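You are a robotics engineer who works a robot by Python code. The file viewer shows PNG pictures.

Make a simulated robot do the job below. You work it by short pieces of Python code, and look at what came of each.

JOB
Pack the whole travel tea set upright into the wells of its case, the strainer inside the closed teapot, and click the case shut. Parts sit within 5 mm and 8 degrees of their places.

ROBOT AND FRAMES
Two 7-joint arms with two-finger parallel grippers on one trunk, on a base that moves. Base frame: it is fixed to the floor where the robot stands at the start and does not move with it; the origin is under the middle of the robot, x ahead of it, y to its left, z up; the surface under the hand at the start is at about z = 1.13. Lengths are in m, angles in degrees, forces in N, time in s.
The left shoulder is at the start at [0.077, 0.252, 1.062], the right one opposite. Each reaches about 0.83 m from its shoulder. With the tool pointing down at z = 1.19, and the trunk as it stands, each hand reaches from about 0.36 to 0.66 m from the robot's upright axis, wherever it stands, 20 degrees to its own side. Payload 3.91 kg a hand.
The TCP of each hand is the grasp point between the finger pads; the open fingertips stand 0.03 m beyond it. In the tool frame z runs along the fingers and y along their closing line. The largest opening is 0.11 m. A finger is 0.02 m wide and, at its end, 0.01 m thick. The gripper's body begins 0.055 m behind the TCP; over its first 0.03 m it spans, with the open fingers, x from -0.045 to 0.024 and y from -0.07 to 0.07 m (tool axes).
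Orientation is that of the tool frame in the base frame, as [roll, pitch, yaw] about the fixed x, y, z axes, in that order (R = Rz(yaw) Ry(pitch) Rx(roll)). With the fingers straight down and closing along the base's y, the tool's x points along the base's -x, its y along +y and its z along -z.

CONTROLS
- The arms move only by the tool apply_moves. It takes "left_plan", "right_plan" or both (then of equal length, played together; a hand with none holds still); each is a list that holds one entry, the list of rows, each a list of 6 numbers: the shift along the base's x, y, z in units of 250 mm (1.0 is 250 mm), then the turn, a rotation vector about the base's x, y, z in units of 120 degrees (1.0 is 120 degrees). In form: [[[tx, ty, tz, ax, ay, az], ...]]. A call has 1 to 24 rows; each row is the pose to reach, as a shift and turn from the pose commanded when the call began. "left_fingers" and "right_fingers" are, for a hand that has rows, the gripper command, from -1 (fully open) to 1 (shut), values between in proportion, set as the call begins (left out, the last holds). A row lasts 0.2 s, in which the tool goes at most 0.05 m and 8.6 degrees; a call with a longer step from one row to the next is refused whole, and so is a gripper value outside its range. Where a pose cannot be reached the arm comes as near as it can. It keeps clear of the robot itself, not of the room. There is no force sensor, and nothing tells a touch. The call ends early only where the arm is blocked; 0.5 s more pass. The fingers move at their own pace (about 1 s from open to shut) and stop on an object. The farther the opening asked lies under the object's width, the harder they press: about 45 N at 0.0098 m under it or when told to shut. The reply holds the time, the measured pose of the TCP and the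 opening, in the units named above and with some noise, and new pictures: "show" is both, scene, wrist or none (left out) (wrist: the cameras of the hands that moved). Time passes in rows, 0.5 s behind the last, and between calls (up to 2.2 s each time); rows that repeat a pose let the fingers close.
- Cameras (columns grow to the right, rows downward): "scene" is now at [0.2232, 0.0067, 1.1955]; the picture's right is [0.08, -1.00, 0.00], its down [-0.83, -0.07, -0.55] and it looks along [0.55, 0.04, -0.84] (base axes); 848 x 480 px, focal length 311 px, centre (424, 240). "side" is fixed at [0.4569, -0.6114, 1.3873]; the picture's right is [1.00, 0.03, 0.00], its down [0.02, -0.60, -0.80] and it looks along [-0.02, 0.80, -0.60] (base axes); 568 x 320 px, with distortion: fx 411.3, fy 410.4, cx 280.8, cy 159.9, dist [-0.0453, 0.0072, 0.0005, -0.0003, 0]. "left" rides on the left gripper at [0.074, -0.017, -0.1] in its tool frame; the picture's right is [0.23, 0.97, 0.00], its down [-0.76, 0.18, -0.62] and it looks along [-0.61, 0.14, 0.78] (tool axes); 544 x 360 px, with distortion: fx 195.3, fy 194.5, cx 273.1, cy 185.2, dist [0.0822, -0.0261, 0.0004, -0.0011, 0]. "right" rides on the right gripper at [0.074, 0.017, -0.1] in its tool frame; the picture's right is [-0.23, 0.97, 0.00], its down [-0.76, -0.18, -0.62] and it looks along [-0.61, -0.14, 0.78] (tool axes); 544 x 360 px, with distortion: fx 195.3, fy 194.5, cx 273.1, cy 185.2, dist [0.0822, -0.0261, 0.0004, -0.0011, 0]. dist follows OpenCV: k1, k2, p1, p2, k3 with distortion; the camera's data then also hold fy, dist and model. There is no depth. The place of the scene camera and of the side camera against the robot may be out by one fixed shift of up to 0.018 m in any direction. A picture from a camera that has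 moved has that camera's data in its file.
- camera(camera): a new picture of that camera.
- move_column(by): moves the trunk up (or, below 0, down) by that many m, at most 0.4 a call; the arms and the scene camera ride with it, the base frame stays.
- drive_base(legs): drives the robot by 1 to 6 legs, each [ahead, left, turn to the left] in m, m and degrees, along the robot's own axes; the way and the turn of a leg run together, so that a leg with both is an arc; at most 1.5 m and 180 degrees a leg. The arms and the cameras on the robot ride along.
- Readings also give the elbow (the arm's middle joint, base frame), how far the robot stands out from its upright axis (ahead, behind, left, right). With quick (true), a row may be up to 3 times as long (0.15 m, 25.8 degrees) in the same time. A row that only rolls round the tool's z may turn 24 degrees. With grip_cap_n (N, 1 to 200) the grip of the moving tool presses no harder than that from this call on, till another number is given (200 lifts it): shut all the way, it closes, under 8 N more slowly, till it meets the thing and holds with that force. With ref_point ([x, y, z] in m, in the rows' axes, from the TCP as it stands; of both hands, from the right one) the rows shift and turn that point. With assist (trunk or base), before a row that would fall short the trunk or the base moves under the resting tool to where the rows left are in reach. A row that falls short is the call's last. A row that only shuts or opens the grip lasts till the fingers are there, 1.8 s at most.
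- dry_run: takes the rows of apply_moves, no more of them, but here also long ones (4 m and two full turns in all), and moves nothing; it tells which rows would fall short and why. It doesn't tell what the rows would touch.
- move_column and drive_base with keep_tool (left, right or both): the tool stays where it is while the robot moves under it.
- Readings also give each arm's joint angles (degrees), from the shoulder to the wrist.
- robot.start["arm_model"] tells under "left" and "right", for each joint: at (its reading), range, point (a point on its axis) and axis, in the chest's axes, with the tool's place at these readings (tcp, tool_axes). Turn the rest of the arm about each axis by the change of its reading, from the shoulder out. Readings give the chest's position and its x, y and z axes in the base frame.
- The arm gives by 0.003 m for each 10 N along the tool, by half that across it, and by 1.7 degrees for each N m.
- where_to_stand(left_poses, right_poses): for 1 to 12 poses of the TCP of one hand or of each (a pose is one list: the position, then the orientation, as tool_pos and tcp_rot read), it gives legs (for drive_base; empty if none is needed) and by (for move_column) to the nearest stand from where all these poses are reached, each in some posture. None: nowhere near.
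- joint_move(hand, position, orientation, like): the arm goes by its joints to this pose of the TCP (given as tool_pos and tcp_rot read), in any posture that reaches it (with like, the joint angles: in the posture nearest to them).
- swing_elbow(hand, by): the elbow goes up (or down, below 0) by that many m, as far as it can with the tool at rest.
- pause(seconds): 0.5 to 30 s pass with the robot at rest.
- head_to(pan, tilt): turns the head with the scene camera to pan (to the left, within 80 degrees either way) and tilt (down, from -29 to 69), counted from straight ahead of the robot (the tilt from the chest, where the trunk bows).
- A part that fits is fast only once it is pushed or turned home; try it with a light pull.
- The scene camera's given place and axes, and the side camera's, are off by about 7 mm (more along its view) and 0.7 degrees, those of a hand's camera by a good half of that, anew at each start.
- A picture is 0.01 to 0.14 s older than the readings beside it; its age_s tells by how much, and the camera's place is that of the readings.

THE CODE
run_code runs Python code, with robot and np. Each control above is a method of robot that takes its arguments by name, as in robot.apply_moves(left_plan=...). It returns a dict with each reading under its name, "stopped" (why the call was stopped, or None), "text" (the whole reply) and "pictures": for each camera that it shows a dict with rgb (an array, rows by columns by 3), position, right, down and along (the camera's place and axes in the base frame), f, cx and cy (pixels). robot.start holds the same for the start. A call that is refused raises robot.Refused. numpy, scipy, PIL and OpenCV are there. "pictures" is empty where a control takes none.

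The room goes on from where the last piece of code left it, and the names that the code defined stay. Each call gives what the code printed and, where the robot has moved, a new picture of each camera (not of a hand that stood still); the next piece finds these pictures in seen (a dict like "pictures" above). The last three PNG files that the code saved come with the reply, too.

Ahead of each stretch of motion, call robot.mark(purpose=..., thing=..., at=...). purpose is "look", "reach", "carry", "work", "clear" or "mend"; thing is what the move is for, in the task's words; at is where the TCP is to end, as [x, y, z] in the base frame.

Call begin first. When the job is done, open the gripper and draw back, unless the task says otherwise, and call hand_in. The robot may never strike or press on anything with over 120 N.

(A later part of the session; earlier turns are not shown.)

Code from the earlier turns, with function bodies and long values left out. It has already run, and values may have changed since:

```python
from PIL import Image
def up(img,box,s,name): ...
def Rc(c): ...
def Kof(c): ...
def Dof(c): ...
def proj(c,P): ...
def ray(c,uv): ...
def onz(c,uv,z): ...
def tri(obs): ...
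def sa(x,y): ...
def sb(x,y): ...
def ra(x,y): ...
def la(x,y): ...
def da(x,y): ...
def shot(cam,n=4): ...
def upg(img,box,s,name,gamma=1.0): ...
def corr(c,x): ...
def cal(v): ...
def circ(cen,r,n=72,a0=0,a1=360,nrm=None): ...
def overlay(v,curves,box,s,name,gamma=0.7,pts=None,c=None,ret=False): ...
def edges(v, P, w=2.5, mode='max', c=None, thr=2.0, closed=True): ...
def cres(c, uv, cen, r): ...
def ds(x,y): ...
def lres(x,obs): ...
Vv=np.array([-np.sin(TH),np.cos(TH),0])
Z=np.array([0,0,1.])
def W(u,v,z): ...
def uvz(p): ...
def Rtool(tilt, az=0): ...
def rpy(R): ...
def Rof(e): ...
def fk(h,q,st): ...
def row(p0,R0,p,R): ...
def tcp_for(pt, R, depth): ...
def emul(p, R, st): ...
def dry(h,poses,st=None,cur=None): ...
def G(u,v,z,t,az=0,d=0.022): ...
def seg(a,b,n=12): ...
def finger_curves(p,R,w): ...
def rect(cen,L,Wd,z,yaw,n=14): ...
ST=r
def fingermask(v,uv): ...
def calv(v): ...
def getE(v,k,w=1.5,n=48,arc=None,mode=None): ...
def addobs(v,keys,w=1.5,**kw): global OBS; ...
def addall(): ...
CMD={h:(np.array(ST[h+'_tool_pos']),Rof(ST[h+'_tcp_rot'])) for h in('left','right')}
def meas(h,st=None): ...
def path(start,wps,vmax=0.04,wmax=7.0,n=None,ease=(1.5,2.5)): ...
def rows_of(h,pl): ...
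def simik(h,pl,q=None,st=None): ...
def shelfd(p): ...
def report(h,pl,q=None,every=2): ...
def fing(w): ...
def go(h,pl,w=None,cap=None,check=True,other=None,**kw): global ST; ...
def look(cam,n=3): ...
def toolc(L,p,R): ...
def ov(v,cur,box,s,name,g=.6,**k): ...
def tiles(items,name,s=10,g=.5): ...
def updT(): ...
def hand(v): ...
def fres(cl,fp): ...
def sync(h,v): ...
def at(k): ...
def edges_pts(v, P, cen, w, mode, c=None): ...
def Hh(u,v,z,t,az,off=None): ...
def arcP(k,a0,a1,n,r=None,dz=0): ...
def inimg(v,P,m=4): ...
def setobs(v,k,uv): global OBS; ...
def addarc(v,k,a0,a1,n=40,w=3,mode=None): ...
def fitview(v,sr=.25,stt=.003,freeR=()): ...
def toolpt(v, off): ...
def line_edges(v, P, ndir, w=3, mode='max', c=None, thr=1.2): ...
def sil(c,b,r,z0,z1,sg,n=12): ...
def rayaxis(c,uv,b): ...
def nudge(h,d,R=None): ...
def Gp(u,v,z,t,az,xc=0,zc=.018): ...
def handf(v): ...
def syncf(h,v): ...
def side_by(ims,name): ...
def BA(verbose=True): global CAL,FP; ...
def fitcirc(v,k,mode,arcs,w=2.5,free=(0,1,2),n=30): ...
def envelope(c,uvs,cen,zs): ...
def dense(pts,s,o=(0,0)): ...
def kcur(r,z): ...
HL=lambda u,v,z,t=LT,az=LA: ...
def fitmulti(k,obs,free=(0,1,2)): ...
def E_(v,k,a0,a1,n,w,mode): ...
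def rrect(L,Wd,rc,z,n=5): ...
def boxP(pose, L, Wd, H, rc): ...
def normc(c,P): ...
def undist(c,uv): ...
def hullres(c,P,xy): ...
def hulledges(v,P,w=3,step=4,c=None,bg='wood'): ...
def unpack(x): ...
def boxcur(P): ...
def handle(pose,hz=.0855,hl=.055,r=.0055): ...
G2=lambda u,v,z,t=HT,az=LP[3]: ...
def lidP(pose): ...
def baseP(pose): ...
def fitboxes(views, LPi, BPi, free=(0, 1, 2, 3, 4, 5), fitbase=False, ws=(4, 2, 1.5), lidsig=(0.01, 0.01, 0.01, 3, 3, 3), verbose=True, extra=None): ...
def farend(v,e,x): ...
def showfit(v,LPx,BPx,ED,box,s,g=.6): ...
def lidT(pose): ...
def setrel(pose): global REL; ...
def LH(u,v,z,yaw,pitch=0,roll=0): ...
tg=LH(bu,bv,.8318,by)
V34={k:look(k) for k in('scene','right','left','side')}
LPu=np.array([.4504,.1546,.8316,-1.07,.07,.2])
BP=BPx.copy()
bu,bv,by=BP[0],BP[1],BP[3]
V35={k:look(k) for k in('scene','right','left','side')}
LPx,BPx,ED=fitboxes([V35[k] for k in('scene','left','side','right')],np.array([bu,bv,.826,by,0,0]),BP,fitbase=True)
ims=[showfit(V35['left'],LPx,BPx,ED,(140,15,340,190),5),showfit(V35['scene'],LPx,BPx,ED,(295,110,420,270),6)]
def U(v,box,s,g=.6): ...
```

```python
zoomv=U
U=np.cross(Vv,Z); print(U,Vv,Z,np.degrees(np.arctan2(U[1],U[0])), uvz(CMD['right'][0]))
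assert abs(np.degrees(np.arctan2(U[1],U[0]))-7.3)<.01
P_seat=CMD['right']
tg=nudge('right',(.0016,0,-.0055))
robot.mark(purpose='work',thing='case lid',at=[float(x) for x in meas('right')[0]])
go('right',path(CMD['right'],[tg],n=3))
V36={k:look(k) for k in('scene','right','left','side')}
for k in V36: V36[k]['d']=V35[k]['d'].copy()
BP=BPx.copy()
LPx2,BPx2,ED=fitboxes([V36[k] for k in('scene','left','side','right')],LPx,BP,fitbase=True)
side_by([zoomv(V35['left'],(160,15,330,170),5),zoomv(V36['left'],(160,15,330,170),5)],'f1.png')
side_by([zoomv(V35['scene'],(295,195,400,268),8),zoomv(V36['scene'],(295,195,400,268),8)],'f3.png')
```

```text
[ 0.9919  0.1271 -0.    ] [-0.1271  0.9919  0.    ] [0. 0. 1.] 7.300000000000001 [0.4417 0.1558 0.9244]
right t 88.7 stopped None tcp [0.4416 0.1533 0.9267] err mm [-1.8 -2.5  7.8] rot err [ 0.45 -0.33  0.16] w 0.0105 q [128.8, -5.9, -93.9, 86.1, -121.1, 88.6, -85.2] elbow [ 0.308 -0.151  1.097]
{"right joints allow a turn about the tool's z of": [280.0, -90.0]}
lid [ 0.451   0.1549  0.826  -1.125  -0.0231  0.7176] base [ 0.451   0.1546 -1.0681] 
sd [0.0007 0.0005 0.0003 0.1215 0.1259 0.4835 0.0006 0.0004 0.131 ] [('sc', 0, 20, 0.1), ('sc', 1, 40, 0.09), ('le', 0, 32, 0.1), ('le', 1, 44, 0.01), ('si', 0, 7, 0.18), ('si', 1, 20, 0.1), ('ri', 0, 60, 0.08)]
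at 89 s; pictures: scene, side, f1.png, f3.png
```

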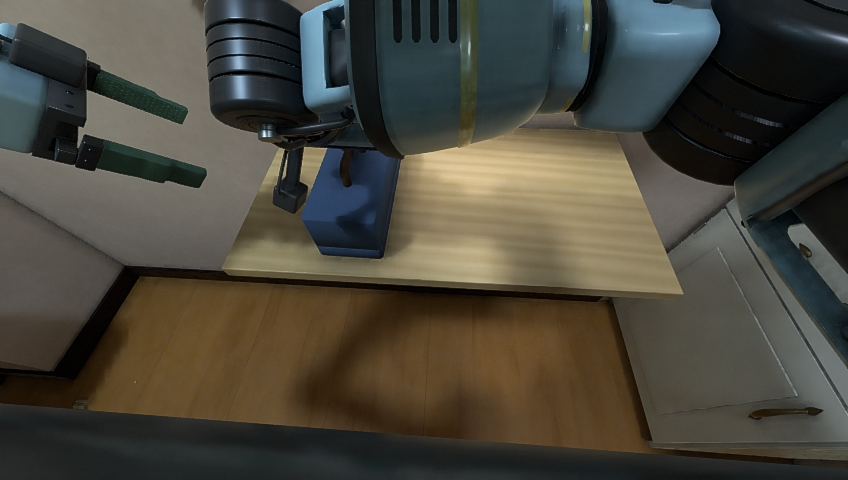

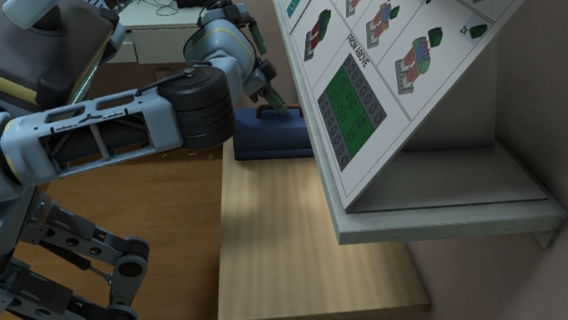

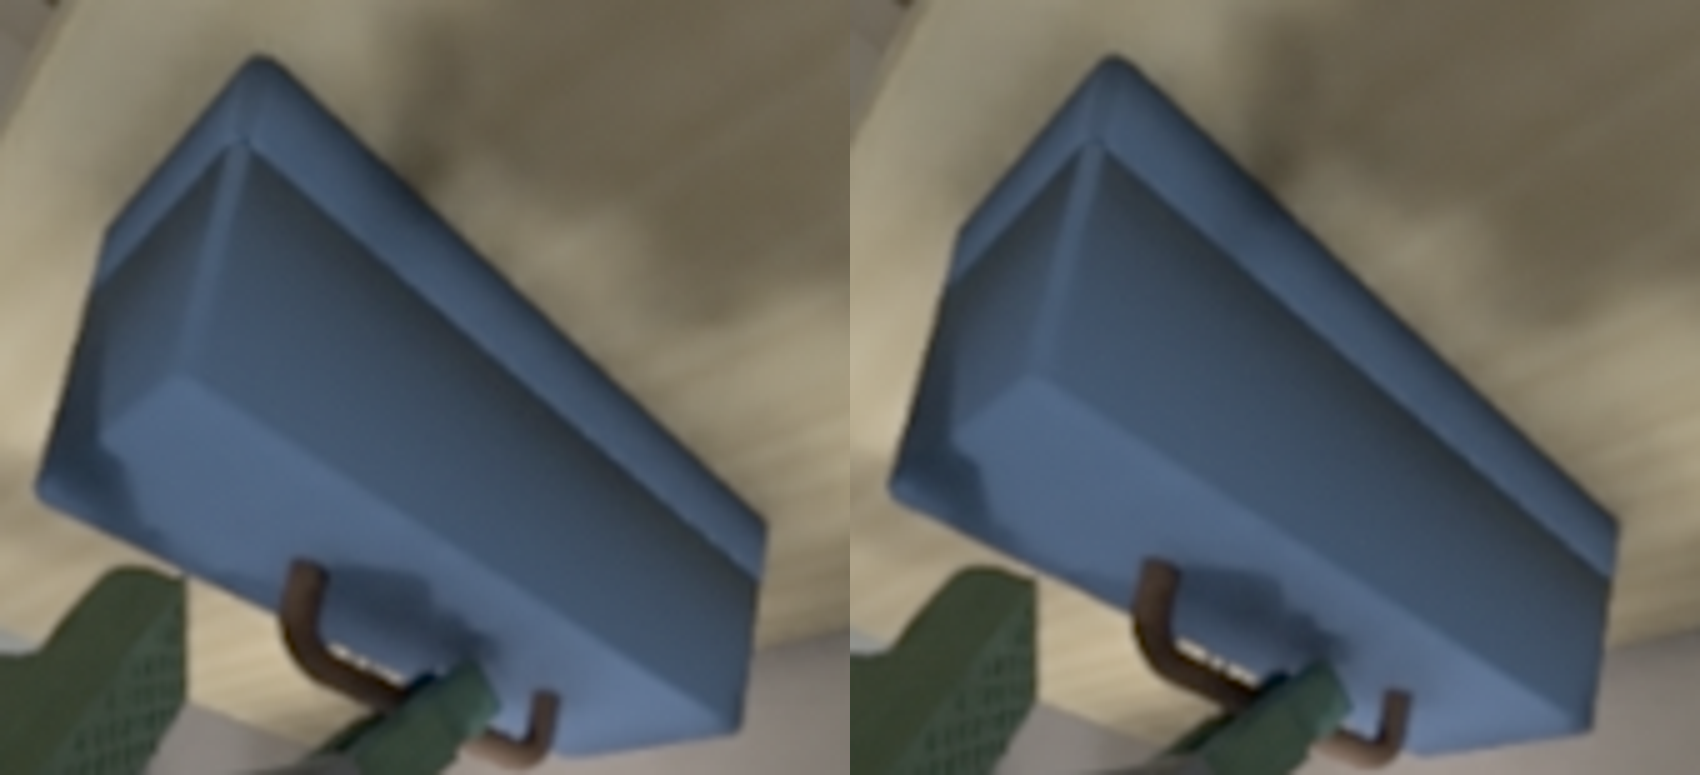

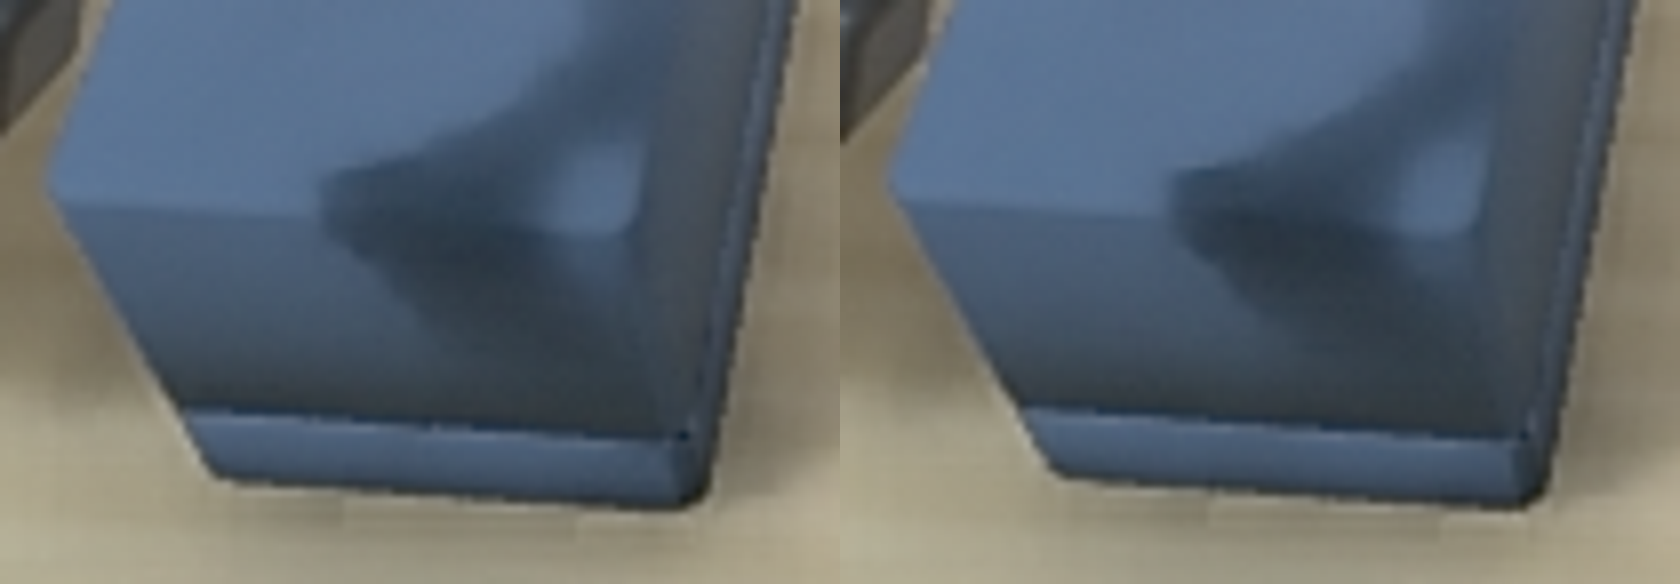

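```python
tg=LH(bu,bv-.0005,.8315,by-.1)
robot.mark(purpose='work',thing='case (light pull to try the click)',at=[float(x) for x in tg[0]])
go('right',path(CMD['right'],[tg],n=4))
V37={k:look(k) for k in('scene','right','left','side')}
for k in V37: V37[k]['d']=V36[k]['d'].copy()
side_by([zoomv(V36['left'],(160,15,330,170),5),zoomv(V37['left'],(160,15,330,170),5)],'f1.png')
side_by([zoomv(V36['scene'],(295,195,400,268),8),zoomv(V37['scene'],(295,195,400,268),8)],'f3.png')
side_by([zoomv(V36['side'],(225,100,320,170),9),zoomv(V37['side'],(225,100,320,170),9)],'f2.png')
```

```text
right t 89.9 stopped None tcp [0.4429 0.1538 0.9304] err mm [ 1.2 -1.6 -1. ] rot err [-0.09  0.08  0.23] w 0.0105 q [129.4, -6.1, -93.6, 86.0, -120.3, 89.1, -85.6] elbow [ 0.303 -0.149  1.095]
{"right joints allow a turn about the tool's z of": [280.0, -90.0]}
at 90 s; pictures: scene, right, side, f1.png, f3.png, f2.png
```

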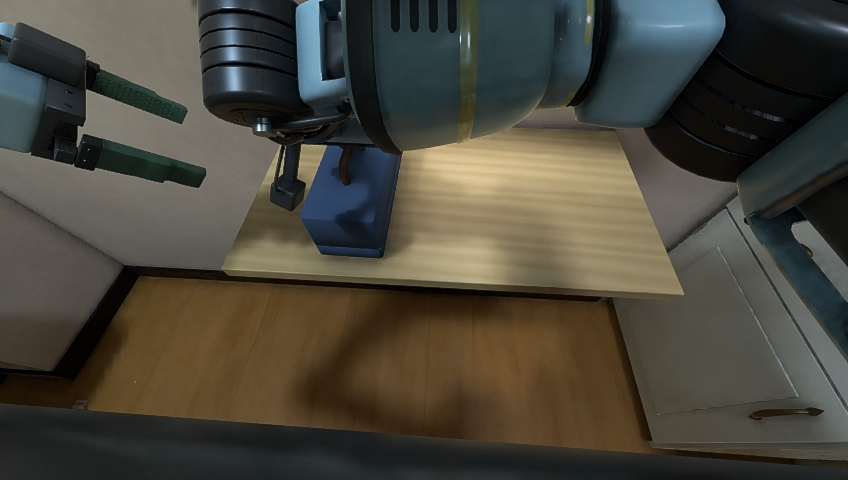

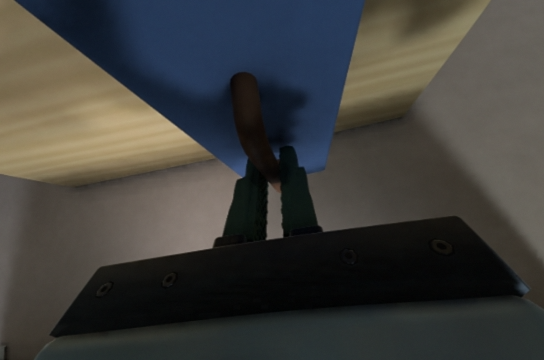

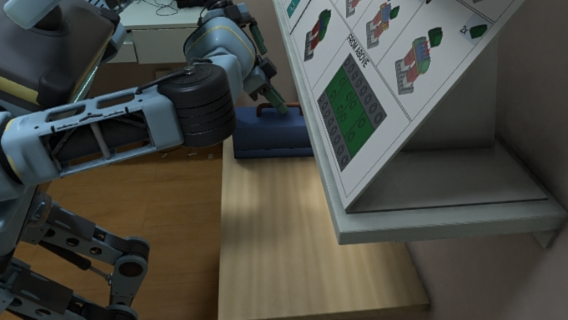

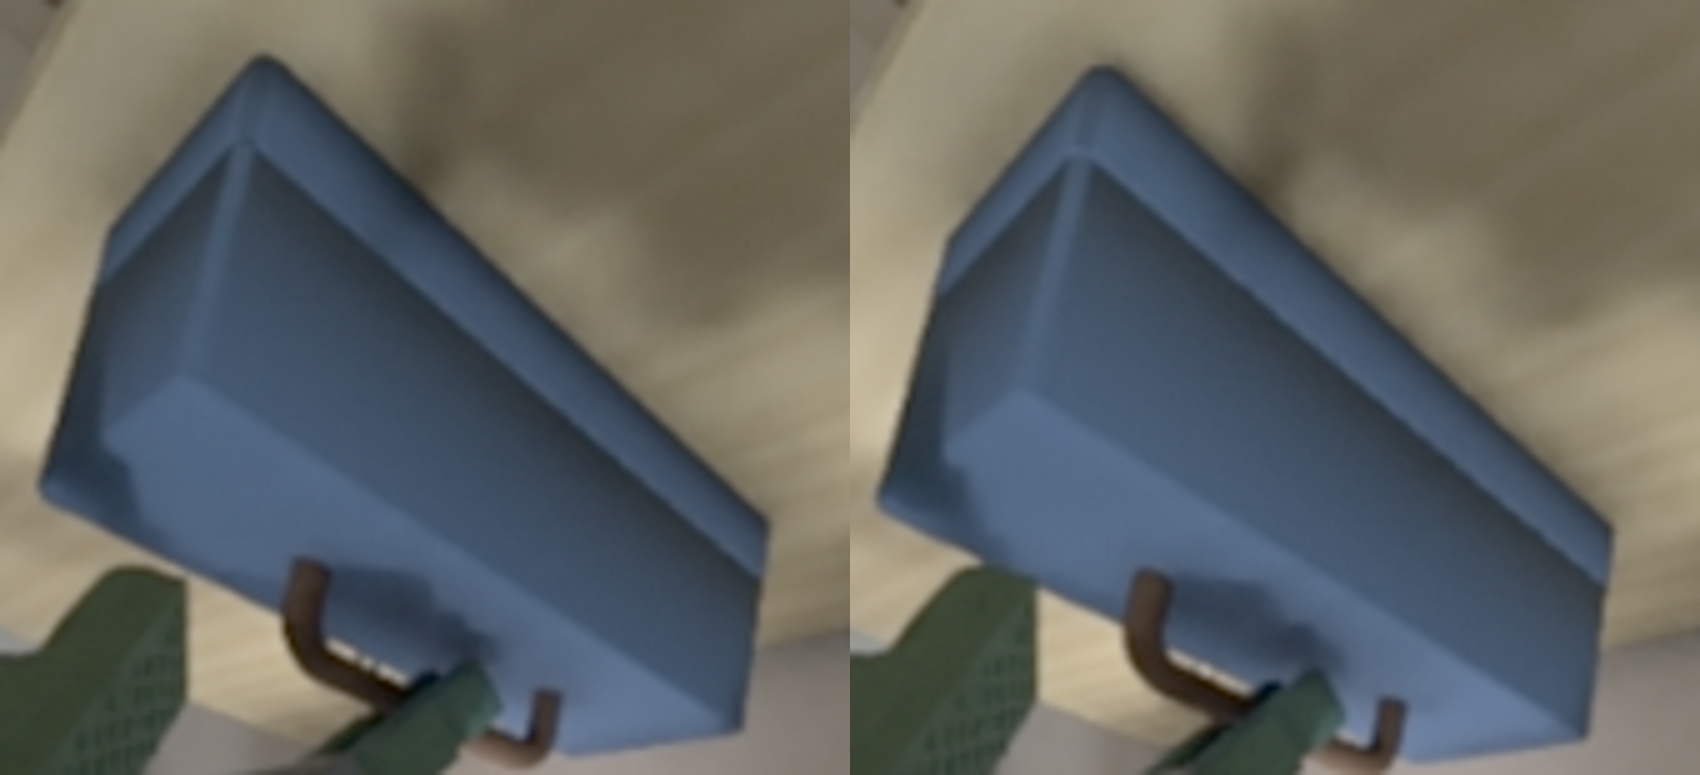

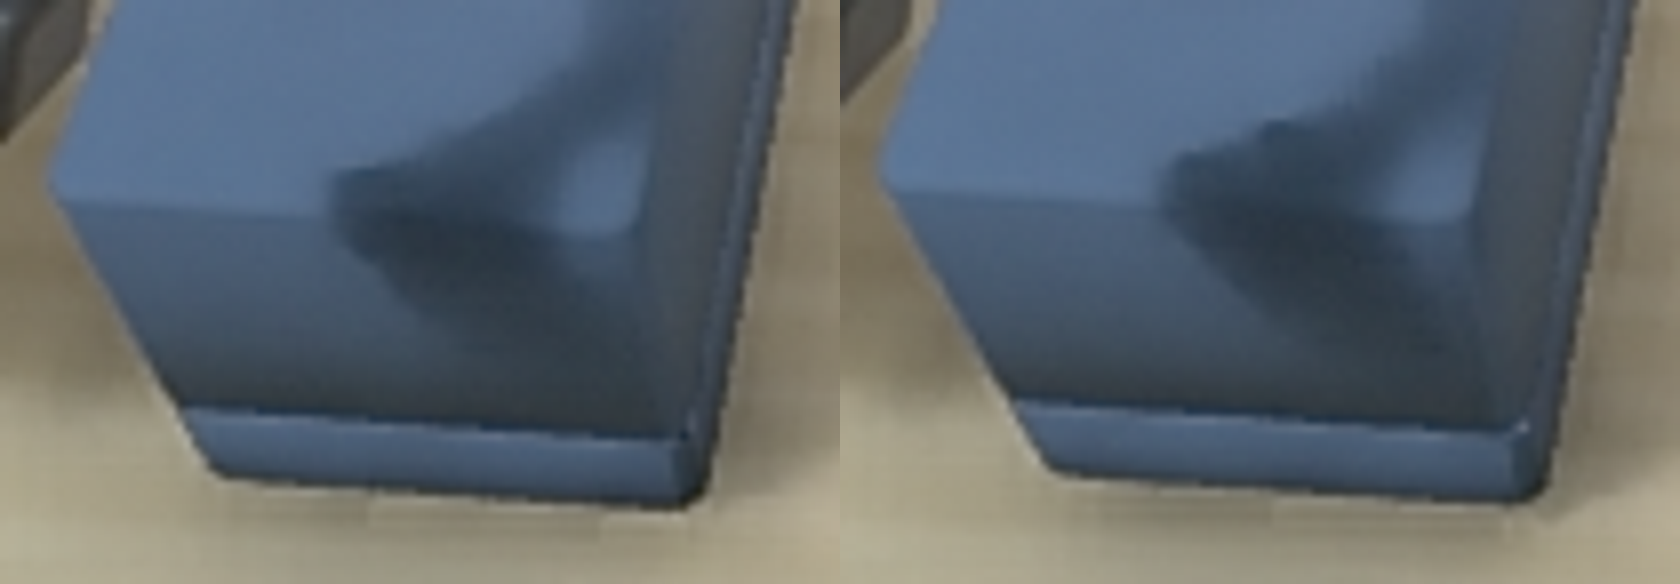

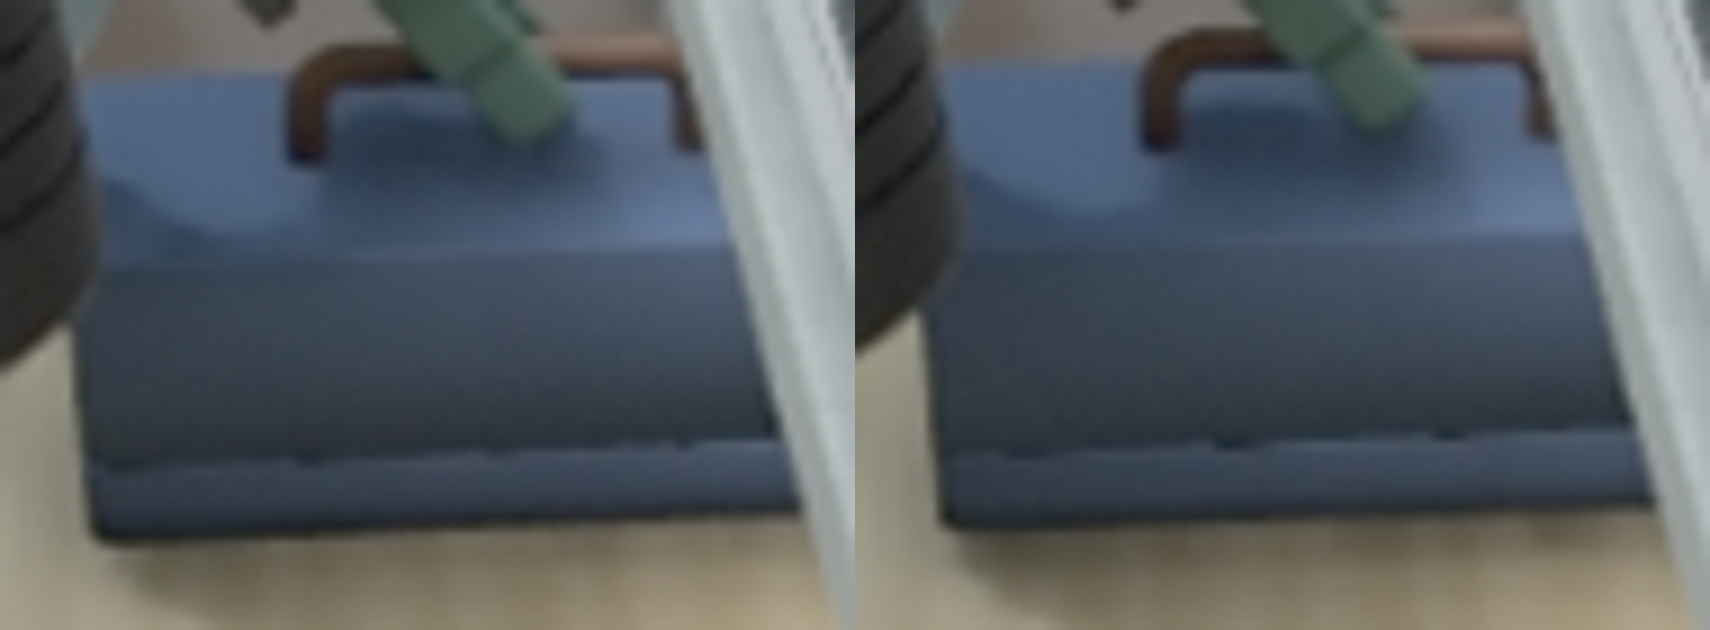

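```python
pdn=LH(bu,bv-.0007,.8252,by-.1)
ax=pdn[1][:,2]; print('tool axis uvz',uvz(ax))
pb1=(pdn[0]-ax*.04,pdn[1]); pb2=(pdn[0]-ax*.075+W(-.012,-.012,0),pdn[1])
print(uvz(pb1[0]),uvz(pb2[0]))
plb=path(pdn,[pb1,pb2])
report('right',plb)
print(robot.dry_run(right_plan=[rows_of('right',[pdn]+plb)])['text'])
print(robot.start['text'][:1500])
```

```text
tool axis uvz [ 0.6109 -0.0212 -0.7914]
[0.4173 0.156  0.9568] [0.3839 0.1447 0.9845]
0 tcp [0.437 0.156 0.933] wr [0.32  0.16  1.083] el [ 0.31 -0.15  1.1 ] shelf wr 0.131 fore 0.131 cam [0.317 0.176 0.967] [ 130.   -6.  -93.   87. -120.   90.  -85.] 
2 tcp [0.401 0.152 0.972] wr [0.285 0.156 1.122] el [ 0.3  -0.15  1.12] shelf wr 0.162 fore 0.144 cam [0.282 0.173 1.006] [ 133.   -6.  -89.   93. -116.   96.  -81.] 
4 tcp [0.384 0.145 0.984] wr [0.268 0.149 1.135] el [ 0.3  -0.16  1.13] shelf wr 0.179 fore 0.145 cam [0.265 0.165 1.018] [ 135.   -5.  -88.   97. -115.   98.  -79.] 
every row is in reach
t: 0.0
left_tool_pos: [0.3657, 0.2316, 1.0789]
left_tcp_rot: [-180.0, 0.1, -179.9]
left_width: 0.11
left_joint angles: [10.9, 132.9, 50.2, 123.7, 133.9, -83.6, 57.9]
left_elbow: [0.1799, 0.4786, 1.2805]
right_tool_pos: [0.428, -0.0605, 1.152]
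right_tcp_rot: [180.0, 0.0, 179.9]
right_width: 0.1096
right_joint angles: [145.6, 18.3, -69.7, 92.1, -64.3, 114.9, -96.3]
right_elbow: [0.3727, -0.3289, 1.2009]
trunk travel left (down, up): [-0.325, 0.189]
robot x, y, heading: [-0.0028, 0.0016, 0.0]
stands out: [0.477, 0.311, 0.557, 0.401]
chest position: [0.0605, -0.0005, 1.0728]
chest axes: [[0.8457, 0.0, -0.5337], [0.0, 1.0, 0.0], [0.5337, 0.0, 0.8457]]
head pan, tilt: [4.6, 56.6]
at 90 s; pictures: scene, side
```

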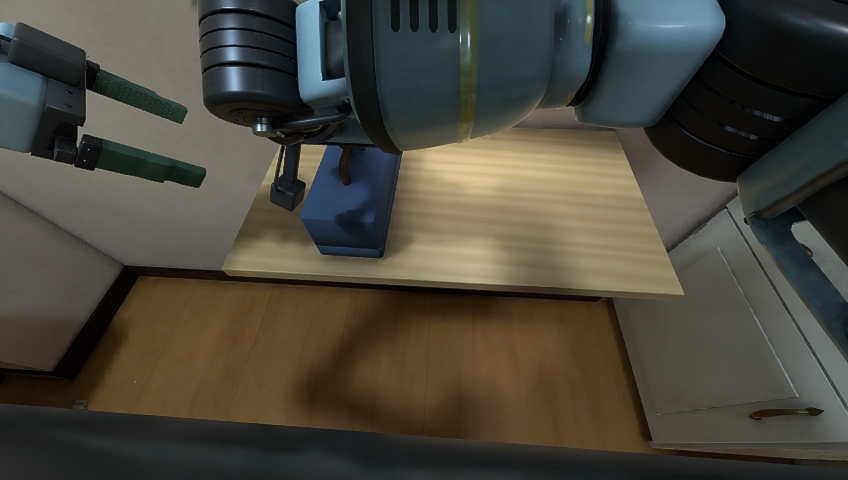

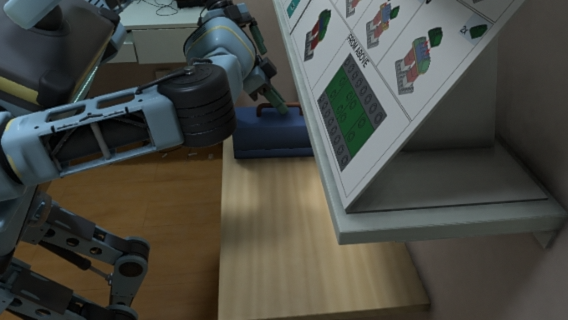

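```python
print('scene cam',uvz(np.array(V37['scene']['position'])), 'chest',uvz(np.array(ST['chest position'])))
pb1=(pdn[0]-ax*.04,pdn[1]); pb2=(W(.395,.075,1.005),pdn[1])
plb=path(pdn,[pb1,pb2])
report('right',plb,every=1)
print(robot.dry_run(right_plan=[rows_of('right',[pdn]+plb)])['text'])
```

```text
scene cam [0.1268 0.0444 1.1932] chest [-0.0365  0.0369  1.0705]
0 tcp [0.434 0.156 0.934] wr [0.318 0.16  1.084] el [ 0.31 -0.15  1.1 ] shelf wr 0.133 fore 0.133 cam [0.315 0.176 0.968] [ 130.   -6.  -93.   87. -120.   90.  -84.] 
1 tcp [0.416 0.155 0.961] wr [0.3   0.159 1.111] el [ 0.3  -0.15  1.12] shelf wr 0.147 fore 0.143 cam [0.297 0.176 0.994] [ 132.   -6.  -91.   90. -118.   94.  -83.] 
2 tcp [0.406 0.132 0.985] wr [0.29  0.136 1.135] el [ 0.3  -0.17  1.13] shelf wr 0.157 fore 0.142 cam [0.286 0.153 1.018] [ 134.   -2.  -88.   96. -115.   96.  -82.] 
3 tcp [0.399 0.102 0.998] wr [0.283 0.106 1.148] el [ 0.31 -0.2   1.14] shelf wr 0.164 fore 0.141 cam [0.28  0.122 1.032] [ 135.    3.  -87.  102. -114.   98.  -82.] 
4 tcp [0.396 0.082 1.003] wr [0.28  0.086 1.154] el [ 0.31 -0.22  1.14] shelf wr 0.167 fore 0.142 cam [0.277 0.102 1.037] [ 136.    6.  -86.  106. -113.   98.  -82.] 
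5 tcp [0.395 0.075 1.005] wr [0.279 0.079 1.155] el [ 0.3  -0.23  1.14] shelf wr 0.168 fore 0.142 cam [0.276 0.095 1.039] [ 136.    7.  -86.  107. -113.   99.  -82.] 
every row is in reach
at 90 s; pictures: scene, side
```

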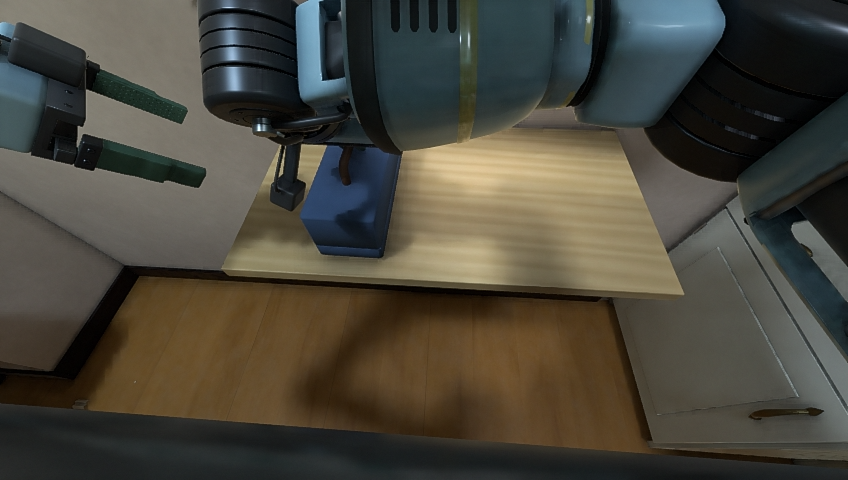

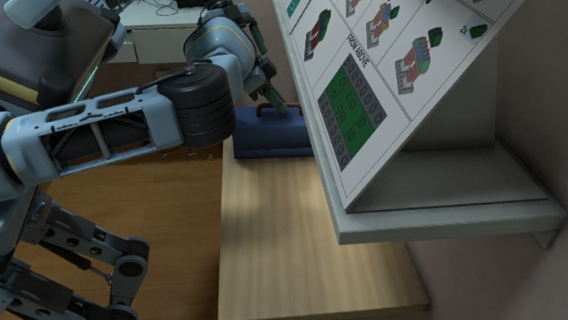

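```python
robot.mark(purpose='carry',thing='shut case',at=[float(x) for x in pdn[0]])
r=go('right',path(CMD['right'],[pdn],n=3))
robot.mark(purpose='clear',thing='case handle',at=[float(x) for x in pb2[0]])
r=go('right',[CMD['right']],w=.055,check=False)
if r['right_width']>.03 and r['stopped'] is None:
    go('right',path(CMD['right'],[pb1,pb2]))
V38={k:look(k) for k in('scene','right','left','side')}
for k in V38: V38[k]['d']=V36[k]['d'].copy()
side_by([zoomv(V36['left'],(150,15,330,185),5),zoomv(V38['left'],(150,15,330,185),5)],'f1.png')
side_by([zoomv(V38['scene'],(290,130,420,268),6),zoomv(V38['side'],(215,90,325,175),8)],'f2.png')
```

```text
right t 90.6 stopped None tcp [0.4441 0.1523 0.9273] err mm [ 2.3 -2.8  2.2] rot err [ 0.3  -0.13  0.33] w 0.0105 q [129.0, -5.8, -94.0, 86.4, -120.9, 88.7, -85.1] elbow [ 0.306 -0.152  1.097]
{"right joints allow a turn about the tool's z of": [280.0, -90.0]}
right t 91.4 stopped None tcp [0.4424 0.154  0.9265] err mm [ 0.6 -1.1  1.4] rot err [ 0.06 -0.12  0.15] w 0.0555 q [128.9, -5.8, -94.1, 86.4, -120.9, 88.7, -85.1] elbow [ 0.304 -0.15   1.097]
{"right joints allow a turn about the tool's z of": [280.0, -90.0]}
right t 93.1 stopped None tcp [0.3956 0.0734 1.0051] err mm [ 0.6 -1.6  0.1] rot err [ 0.06 -0.32  0.25] w 0.0555 q [136.2, 7.8, -86.4, 107.2, -112.7, 98.0, -81.9] elbow [ 0.303 -0.23   1.14 ]
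{"right joints allow a turn about the tool's z of": [260.0, -90.0]}
at 93 s; pictures: scene, right, side, f1.png, f2.png
```

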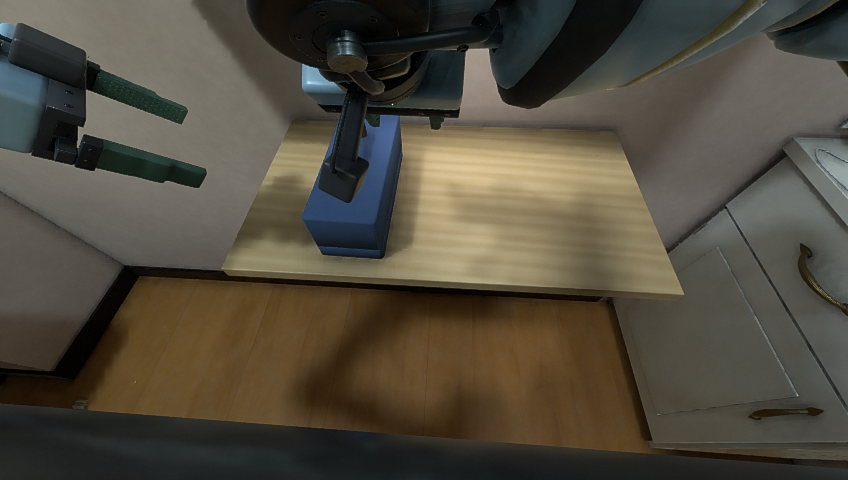

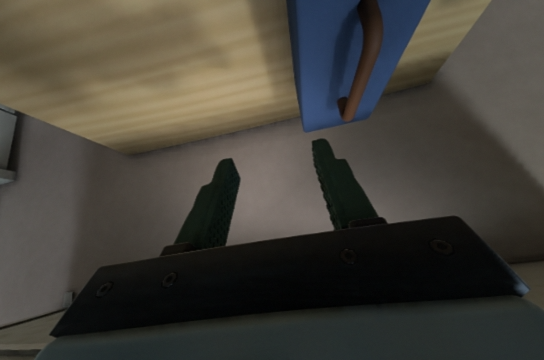

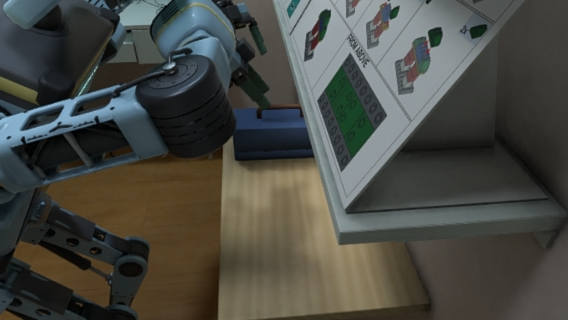

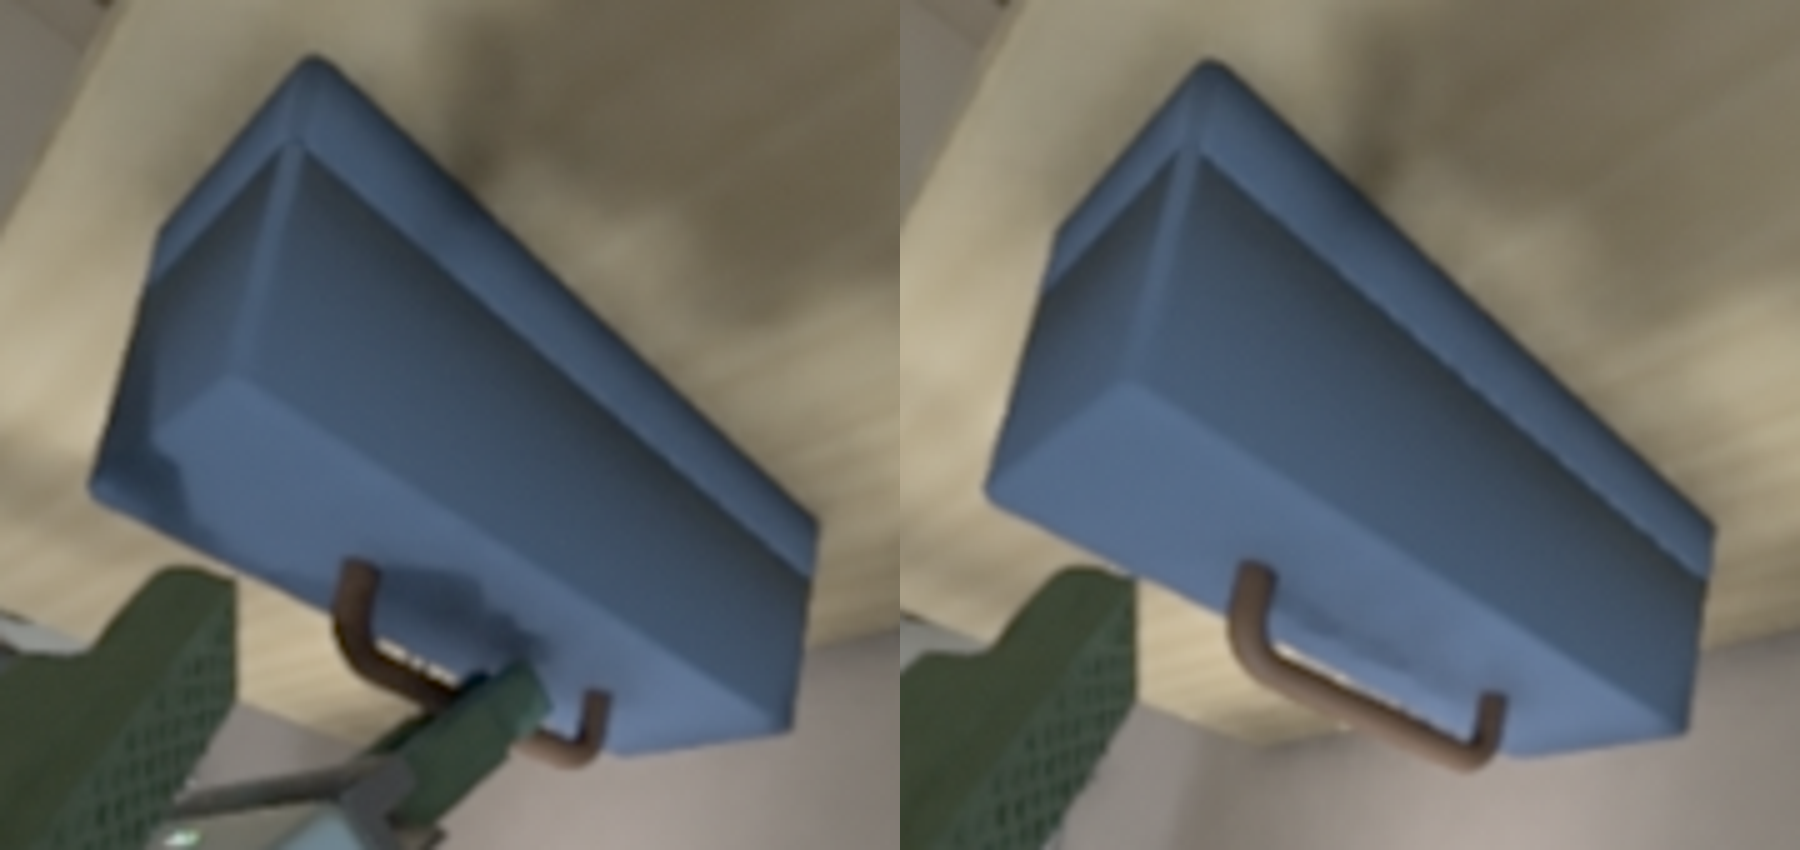

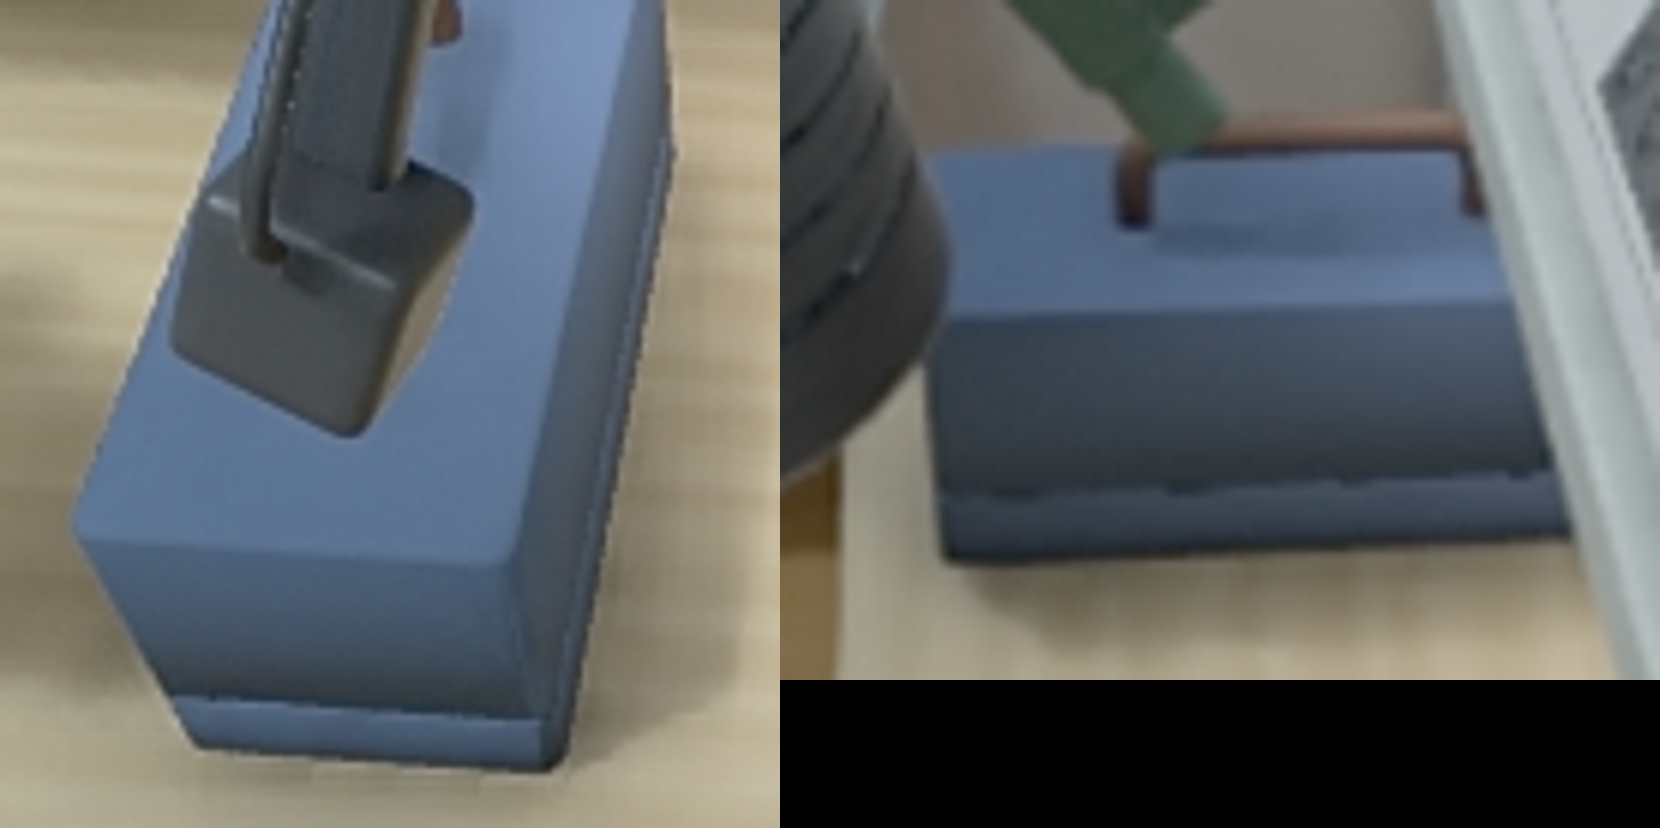

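Request:
hand_in()

```text
Handed in.
```

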